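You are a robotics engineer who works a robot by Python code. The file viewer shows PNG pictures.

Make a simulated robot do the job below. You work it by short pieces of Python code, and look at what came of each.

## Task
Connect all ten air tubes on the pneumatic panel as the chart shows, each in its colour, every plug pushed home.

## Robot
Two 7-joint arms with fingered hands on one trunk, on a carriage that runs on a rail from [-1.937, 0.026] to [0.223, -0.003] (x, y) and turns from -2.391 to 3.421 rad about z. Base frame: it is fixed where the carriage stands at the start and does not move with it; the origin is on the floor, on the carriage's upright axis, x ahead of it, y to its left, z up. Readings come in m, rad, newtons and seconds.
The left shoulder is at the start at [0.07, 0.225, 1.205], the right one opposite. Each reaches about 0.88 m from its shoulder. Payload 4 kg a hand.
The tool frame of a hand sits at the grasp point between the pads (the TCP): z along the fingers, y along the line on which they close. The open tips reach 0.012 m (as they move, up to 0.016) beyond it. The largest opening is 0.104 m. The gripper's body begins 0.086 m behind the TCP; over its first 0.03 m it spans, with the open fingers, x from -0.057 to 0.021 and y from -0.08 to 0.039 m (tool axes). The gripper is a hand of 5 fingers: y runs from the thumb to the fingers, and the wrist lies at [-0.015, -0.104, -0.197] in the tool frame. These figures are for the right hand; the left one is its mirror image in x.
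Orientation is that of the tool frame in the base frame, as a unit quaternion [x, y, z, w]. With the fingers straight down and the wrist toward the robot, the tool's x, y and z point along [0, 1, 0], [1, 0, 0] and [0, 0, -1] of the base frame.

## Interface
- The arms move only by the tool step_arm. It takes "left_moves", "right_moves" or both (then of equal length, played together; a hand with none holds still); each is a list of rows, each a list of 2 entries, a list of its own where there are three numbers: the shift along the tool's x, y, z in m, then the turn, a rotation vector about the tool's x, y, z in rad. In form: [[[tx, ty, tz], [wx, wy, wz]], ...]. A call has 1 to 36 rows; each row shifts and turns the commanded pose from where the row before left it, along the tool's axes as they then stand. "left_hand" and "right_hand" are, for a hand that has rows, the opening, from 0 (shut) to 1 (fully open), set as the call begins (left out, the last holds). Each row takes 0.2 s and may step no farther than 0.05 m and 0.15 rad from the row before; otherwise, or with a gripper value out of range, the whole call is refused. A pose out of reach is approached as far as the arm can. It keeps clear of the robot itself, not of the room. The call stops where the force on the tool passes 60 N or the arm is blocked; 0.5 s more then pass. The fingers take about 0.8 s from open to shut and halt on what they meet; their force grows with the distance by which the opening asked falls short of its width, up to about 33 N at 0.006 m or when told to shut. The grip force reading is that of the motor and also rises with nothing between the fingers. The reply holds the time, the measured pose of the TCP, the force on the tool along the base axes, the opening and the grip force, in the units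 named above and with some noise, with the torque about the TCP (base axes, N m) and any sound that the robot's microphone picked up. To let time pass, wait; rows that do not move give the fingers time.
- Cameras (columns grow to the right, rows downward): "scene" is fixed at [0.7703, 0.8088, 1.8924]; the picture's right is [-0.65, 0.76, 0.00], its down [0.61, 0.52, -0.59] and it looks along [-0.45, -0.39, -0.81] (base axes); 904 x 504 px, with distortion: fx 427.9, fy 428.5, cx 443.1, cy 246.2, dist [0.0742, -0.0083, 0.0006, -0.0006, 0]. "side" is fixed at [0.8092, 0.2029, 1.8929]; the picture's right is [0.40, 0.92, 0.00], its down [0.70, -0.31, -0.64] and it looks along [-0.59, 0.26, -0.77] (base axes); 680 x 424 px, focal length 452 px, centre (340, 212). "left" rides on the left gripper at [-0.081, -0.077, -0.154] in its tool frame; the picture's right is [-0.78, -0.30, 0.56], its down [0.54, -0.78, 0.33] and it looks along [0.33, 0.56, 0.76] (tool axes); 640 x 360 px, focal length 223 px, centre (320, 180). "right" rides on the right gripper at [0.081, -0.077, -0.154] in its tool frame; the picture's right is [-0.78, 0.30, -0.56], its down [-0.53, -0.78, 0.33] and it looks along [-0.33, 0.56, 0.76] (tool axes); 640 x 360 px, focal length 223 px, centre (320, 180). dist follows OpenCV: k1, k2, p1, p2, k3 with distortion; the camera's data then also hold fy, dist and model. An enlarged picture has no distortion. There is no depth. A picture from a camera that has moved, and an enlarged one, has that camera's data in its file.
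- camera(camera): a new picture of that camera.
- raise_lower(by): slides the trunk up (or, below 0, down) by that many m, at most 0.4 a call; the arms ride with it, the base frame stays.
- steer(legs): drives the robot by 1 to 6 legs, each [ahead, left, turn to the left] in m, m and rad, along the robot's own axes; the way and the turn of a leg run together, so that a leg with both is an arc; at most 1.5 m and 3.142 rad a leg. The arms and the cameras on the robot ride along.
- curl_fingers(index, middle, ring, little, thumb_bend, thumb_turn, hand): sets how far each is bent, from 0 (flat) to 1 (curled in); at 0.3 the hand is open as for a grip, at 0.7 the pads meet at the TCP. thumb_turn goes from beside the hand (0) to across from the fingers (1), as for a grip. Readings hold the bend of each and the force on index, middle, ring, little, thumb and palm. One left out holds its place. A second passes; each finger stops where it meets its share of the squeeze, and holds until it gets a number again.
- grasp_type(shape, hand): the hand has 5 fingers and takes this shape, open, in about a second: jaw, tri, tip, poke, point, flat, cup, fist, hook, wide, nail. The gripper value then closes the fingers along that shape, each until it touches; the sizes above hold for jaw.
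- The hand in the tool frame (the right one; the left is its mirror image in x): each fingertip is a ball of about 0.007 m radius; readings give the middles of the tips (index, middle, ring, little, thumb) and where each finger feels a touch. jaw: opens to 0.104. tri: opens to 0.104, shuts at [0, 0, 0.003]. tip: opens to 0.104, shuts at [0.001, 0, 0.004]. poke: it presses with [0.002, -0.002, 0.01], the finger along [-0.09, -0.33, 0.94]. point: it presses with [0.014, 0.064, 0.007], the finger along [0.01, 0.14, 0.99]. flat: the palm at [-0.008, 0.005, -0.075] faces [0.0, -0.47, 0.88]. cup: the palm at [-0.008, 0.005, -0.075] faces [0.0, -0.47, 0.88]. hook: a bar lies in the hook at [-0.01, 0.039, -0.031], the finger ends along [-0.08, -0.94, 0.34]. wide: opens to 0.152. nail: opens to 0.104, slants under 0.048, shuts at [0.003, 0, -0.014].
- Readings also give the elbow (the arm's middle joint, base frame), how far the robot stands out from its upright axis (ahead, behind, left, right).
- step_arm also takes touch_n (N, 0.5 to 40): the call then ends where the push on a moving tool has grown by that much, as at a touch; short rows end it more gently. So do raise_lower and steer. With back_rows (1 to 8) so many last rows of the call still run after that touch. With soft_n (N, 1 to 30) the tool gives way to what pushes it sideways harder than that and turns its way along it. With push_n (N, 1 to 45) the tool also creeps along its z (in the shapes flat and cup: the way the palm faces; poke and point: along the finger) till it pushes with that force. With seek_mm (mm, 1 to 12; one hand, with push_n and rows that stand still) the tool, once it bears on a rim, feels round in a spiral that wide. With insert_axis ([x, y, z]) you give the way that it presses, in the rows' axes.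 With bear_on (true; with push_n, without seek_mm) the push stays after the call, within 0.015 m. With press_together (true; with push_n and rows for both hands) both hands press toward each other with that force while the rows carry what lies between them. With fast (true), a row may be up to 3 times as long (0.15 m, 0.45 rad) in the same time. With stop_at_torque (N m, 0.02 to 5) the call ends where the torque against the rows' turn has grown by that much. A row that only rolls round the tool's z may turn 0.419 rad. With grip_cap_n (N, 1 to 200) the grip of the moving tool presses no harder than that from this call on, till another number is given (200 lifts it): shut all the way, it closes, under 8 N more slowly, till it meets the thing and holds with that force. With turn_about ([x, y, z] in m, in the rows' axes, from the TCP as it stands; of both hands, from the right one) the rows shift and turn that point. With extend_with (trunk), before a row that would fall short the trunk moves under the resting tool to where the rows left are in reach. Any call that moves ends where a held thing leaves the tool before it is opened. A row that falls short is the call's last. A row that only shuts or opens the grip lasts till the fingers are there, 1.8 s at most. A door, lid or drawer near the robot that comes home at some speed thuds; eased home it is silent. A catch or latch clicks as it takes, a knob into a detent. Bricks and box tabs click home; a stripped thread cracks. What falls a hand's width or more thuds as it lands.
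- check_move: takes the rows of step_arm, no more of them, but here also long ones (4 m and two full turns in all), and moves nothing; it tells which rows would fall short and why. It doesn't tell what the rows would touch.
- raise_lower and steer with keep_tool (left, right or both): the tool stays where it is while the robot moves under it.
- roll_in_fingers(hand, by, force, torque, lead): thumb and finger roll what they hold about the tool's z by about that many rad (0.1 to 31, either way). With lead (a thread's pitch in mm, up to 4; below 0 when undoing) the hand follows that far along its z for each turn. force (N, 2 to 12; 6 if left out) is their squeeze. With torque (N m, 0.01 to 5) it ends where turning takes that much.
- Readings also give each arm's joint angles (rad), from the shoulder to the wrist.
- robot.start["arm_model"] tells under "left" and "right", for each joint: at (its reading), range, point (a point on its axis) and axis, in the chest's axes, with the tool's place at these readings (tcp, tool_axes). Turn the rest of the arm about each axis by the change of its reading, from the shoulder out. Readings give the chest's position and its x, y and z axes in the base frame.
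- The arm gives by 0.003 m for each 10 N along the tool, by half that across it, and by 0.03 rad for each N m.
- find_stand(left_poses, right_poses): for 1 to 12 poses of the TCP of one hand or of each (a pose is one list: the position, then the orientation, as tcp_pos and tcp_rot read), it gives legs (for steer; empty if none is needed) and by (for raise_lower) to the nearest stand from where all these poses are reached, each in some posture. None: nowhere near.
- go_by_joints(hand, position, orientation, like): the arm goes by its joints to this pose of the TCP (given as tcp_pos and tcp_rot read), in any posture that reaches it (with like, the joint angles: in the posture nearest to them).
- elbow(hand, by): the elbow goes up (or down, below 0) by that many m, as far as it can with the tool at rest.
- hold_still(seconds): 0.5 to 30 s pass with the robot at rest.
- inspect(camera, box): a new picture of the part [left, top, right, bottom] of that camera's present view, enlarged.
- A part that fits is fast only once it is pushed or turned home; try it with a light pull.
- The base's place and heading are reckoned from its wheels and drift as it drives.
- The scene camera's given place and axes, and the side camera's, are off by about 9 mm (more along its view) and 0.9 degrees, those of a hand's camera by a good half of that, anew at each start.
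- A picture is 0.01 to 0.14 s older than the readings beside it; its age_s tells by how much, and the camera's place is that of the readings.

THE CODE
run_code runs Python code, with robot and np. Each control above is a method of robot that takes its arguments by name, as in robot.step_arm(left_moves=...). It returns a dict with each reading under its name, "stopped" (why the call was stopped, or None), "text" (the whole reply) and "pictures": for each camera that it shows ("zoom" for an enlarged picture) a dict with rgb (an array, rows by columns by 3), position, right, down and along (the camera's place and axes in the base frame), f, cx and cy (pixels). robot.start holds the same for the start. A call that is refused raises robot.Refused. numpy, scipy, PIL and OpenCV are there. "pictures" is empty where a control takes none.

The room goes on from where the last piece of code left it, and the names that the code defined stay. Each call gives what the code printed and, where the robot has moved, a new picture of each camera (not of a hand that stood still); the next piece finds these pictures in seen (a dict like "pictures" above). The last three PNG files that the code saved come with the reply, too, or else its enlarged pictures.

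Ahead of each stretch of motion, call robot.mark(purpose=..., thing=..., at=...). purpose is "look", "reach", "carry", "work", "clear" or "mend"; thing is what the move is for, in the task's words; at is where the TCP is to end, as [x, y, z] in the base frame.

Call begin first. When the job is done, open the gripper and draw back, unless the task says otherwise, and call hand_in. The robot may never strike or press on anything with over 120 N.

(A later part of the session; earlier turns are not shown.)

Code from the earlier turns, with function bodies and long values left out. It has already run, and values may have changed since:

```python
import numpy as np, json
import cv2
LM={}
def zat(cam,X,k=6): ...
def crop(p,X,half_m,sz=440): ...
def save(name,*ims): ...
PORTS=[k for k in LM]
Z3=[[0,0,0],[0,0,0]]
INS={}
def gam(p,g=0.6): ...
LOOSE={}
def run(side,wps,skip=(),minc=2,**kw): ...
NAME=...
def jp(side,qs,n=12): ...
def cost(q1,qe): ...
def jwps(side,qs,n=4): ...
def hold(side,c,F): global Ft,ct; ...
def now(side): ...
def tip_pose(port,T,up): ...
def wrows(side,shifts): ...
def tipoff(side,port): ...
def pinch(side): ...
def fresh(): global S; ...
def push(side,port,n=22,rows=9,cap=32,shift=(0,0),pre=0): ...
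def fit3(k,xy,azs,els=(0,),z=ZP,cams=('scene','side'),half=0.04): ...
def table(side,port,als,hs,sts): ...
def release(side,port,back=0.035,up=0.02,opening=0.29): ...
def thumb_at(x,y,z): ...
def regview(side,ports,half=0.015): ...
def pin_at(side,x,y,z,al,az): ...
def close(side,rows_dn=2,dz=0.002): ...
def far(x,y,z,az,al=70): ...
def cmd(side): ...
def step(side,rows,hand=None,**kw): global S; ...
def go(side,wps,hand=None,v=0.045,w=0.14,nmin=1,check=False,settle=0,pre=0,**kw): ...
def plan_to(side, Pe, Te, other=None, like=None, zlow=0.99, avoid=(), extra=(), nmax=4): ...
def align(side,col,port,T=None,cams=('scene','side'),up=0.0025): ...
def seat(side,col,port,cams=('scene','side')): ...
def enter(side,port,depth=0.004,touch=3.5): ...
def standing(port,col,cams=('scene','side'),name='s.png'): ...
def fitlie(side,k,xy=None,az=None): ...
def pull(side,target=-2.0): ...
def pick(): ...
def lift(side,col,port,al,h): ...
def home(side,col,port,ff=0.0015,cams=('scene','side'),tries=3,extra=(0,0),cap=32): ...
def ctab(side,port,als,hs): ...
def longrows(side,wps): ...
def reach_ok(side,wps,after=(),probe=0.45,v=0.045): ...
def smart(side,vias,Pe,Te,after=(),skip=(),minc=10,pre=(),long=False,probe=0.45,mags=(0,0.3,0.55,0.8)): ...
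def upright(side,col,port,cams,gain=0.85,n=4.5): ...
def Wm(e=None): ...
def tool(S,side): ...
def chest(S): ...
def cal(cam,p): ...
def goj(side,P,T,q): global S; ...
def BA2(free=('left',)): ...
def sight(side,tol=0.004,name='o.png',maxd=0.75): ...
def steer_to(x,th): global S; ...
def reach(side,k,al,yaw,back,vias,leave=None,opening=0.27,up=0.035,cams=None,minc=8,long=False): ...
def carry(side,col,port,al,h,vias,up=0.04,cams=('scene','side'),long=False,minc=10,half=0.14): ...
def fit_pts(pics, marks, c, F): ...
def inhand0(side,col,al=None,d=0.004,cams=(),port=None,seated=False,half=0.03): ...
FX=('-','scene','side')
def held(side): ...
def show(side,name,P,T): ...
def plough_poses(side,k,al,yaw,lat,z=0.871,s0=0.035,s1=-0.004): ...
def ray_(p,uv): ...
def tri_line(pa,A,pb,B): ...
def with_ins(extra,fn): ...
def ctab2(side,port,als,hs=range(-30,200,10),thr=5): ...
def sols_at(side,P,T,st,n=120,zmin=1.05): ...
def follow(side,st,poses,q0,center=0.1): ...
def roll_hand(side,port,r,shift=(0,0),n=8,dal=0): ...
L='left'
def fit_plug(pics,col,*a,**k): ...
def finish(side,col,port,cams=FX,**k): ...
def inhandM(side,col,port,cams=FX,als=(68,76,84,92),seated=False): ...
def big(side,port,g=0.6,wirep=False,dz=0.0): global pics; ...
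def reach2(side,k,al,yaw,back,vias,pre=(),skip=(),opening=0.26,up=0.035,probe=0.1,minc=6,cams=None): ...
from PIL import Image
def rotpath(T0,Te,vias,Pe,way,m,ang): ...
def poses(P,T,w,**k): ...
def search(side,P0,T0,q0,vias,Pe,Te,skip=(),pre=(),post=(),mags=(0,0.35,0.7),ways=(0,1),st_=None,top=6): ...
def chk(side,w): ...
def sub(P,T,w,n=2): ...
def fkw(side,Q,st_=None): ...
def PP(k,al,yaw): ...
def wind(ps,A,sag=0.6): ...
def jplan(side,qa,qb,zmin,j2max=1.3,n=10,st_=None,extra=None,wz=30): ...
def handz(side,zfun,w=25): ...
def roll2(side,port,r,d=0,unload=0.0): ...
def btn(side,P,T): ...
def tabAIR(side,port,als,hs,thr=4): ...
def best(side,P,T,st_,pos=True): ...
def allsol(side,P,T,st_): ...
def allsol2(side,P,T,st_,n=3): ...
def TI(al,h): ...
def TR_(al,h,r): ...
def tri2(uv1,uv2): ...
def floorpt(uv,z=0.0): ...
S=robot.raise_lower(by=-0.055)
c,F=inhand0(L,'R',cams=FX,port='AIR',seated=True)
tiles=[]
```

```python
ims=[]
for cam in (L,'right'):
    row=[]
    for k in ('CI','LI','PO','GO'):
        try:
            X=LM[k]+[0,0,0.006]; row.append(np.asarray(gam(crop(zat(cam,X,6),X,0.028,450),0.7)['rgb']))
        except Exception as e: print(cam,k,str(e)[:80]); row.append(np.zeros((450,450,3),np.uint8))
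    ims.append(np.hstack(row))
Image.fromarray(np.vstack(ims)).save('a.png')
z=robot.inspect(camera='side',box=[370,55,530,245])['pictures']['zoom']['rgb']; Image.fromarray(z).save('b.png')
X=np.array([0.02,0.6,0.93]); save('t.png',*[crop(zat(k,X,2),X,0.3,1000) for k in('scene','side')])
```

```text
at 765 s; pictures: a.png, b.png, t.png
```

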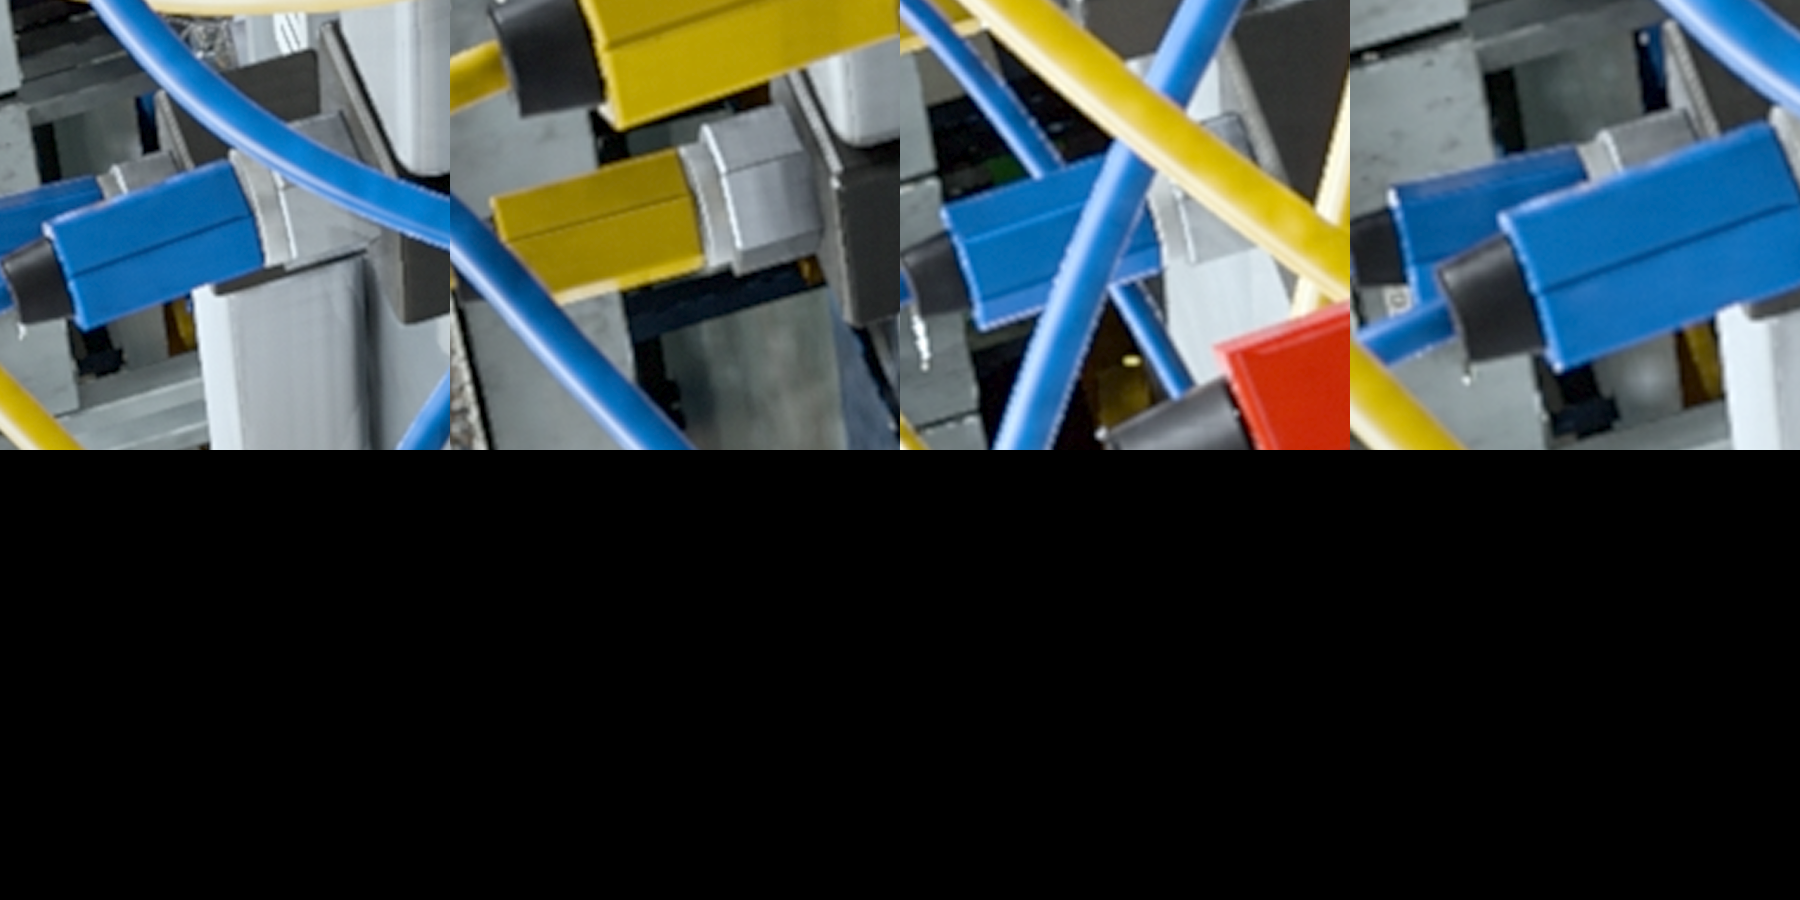

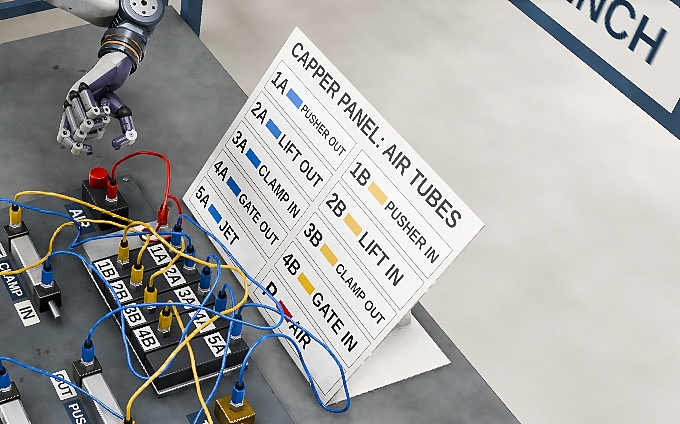

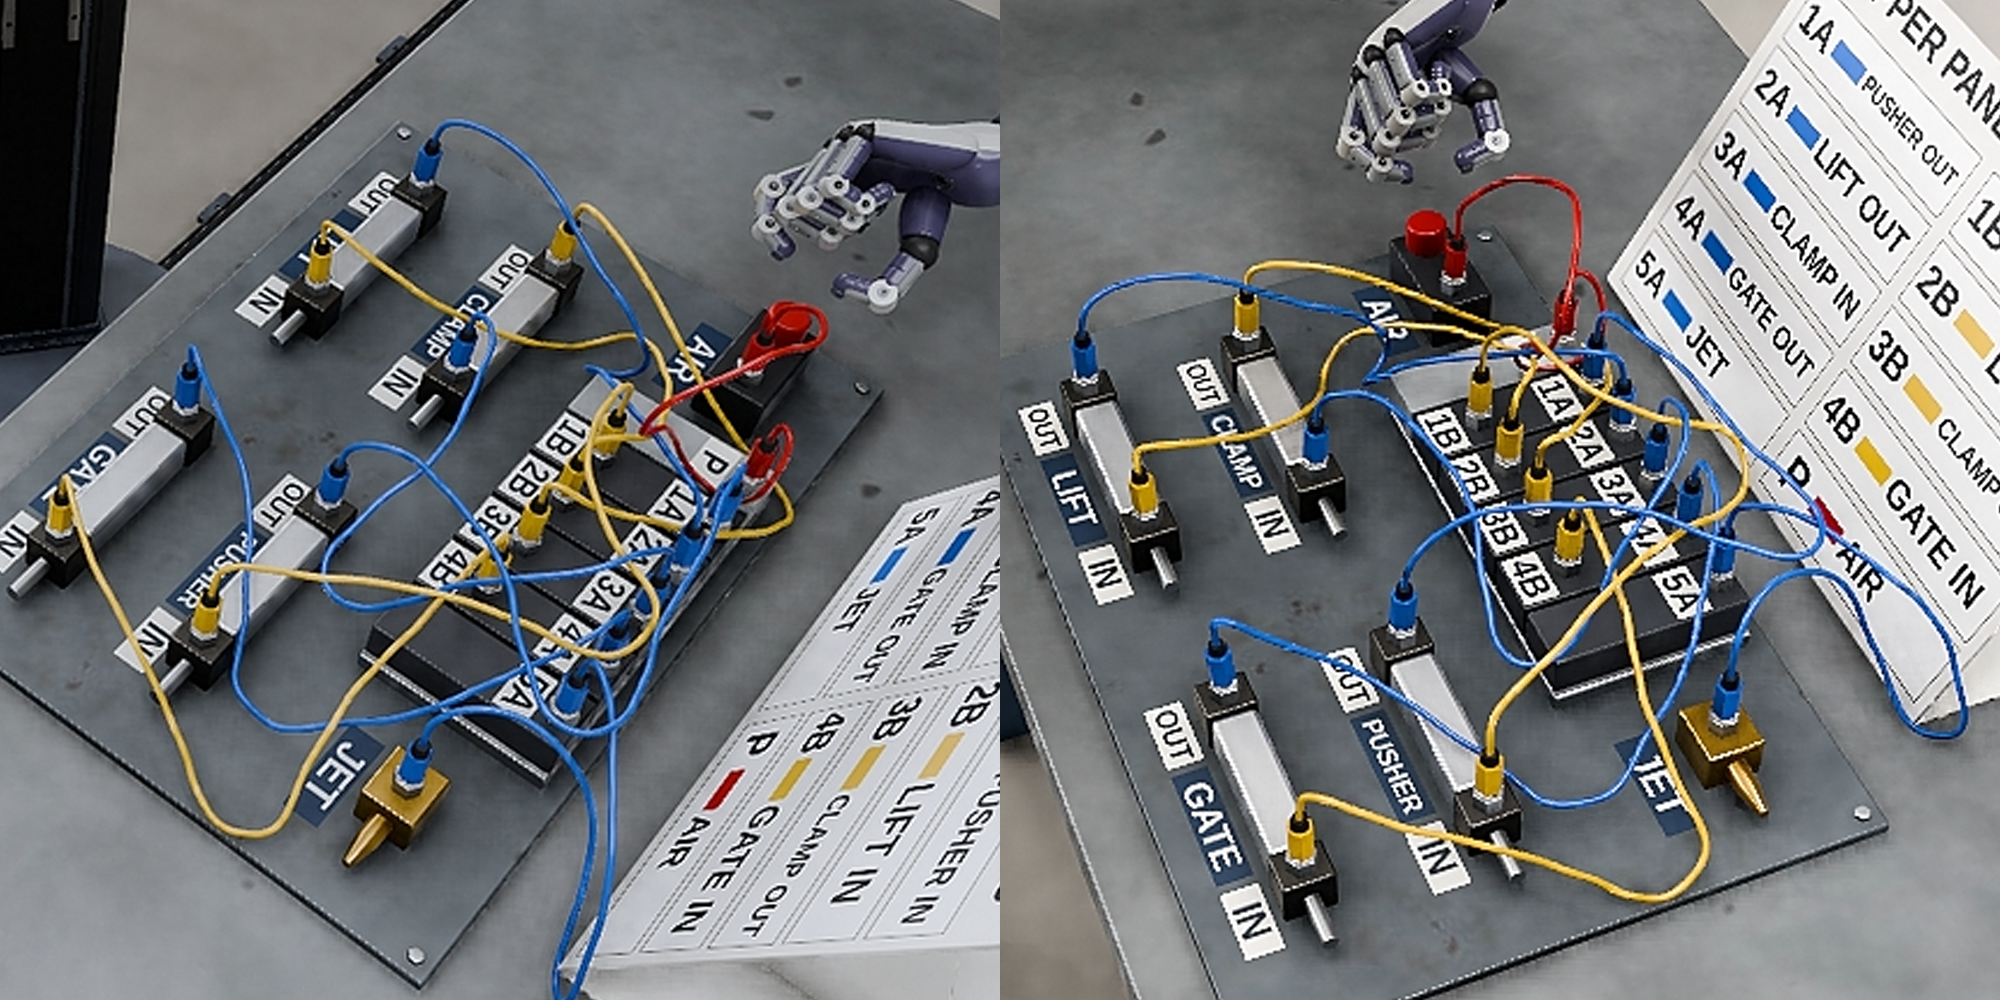

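```python
P,T=cmd(L); T2=TR_(60,30,0)
w=[(P+[-0.04,-0.005,0.06],T),(np.array([-0.33,0.58,1.17]),T2)]
robot.mark(purpose='clear',thing='pneumatic panel',at=w[-1][0].round(3).tolist())
ok=run(L,w,minc=25,hand=0.9,settle=1); print(ok,S['left_opening'],S['right_opening'],S['left_finger forces'])
for k in ('AIR','P','A1','A2'): standing(k,INS[k],name=None)
```

```text
60:thumb/AIR* 101:thumb/AIR* 139:thumb/BUTTON 176:thumb/BUTTON 213:thumb/BUTTON 240:idx/CO* 250:idx/CO*
go 8 rows; stopped None err mm [-2.3  3.   0.6] deg [-0.   0.3 -0.1] F [0.4, 0.1, -0.7] open 0.09 q [ 1.5   1.85 -1.44  1.96 -0.48  1.05  0.67] []
True 0.09 0.0296 [0.1, 0.0, 0.0, 0.0, 0.0, 0.0]
AIR centre [ 1.   0.2 12.7] [-0.06 -0.03 -1.  ] {'n': 129, 'good': 75, 'cres': 0.2}
P centre [ 0.4 -0.2 12.4] [-0.03 -0.02 -1.  ] {'n': 123, 'good': 84, 'cres': 0.1}
A1 centre [-0.2  0.2 11.8] [-0.02 -0.01 -1.  ] {'n': 133, 'good': 61, 'cres': 0.2}
A2 centre [-0.4 -0.9 12.3] [ 0.    0.04 -1.  ] {'n': 114, 'good': 70, 'cres': 0.2}
at 768 s; pictures: scene, left, side, 3608_zoom.png, 3610_zoom.png, 3612_zoom.png
```

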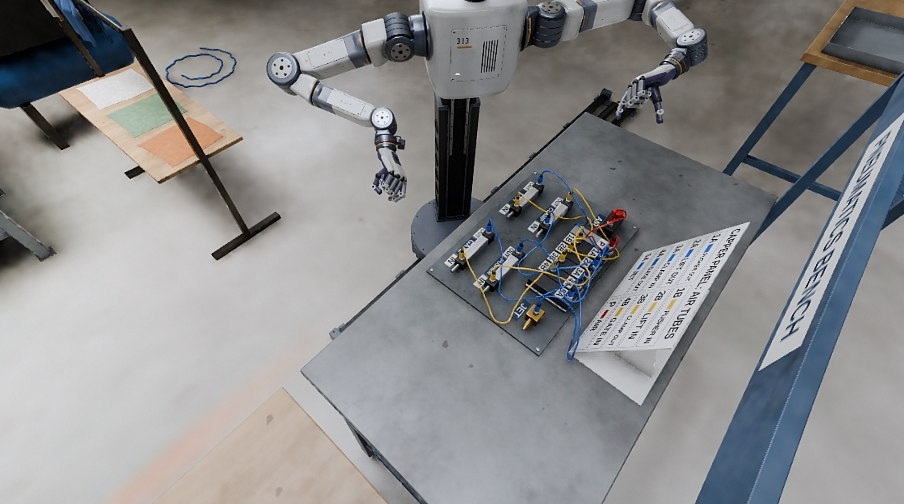

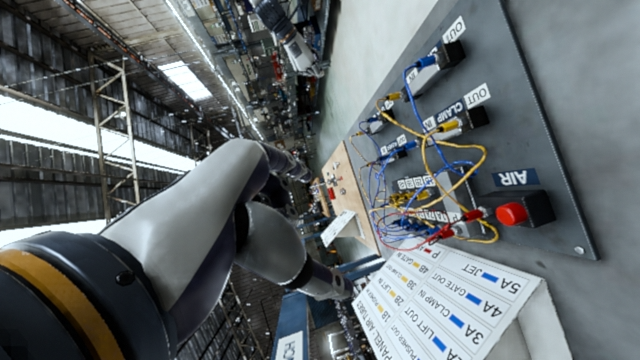

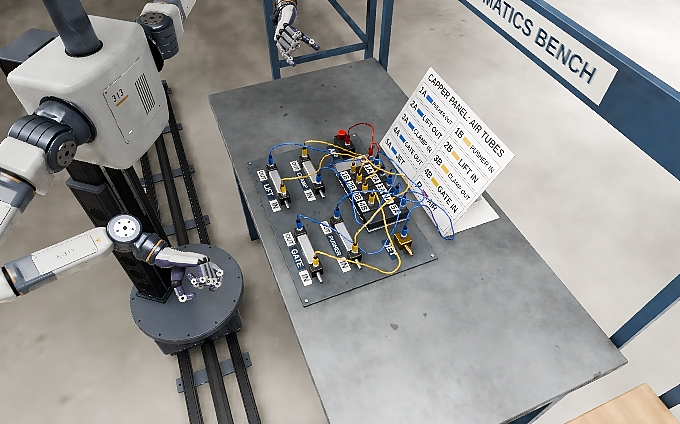

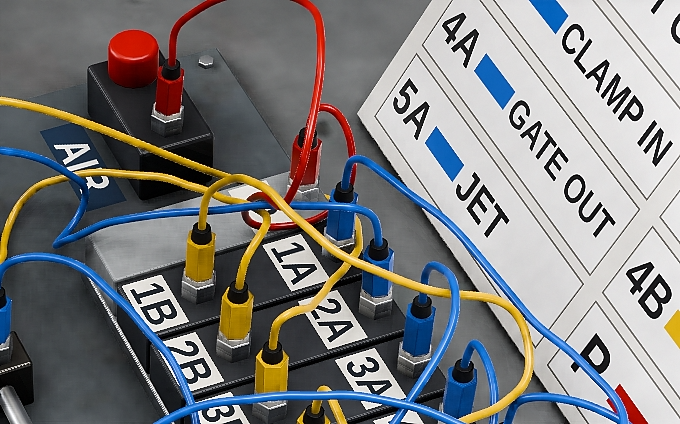

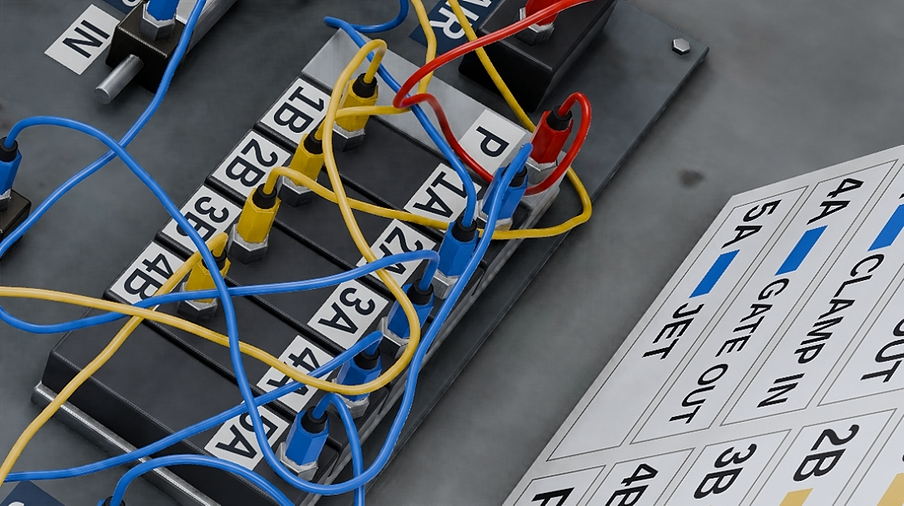

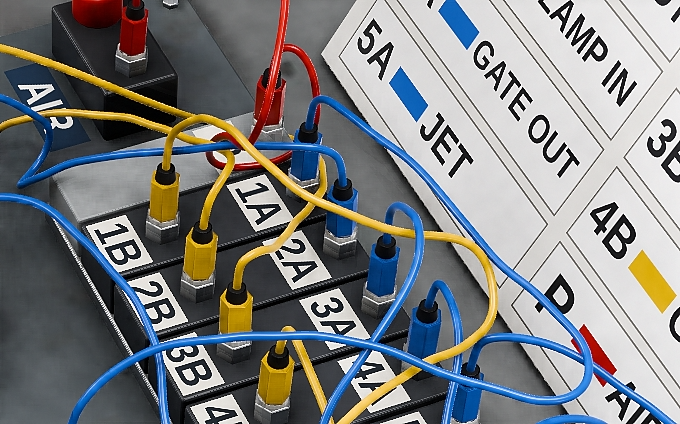

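Request:
hand_in()

```text
Handed in.
```

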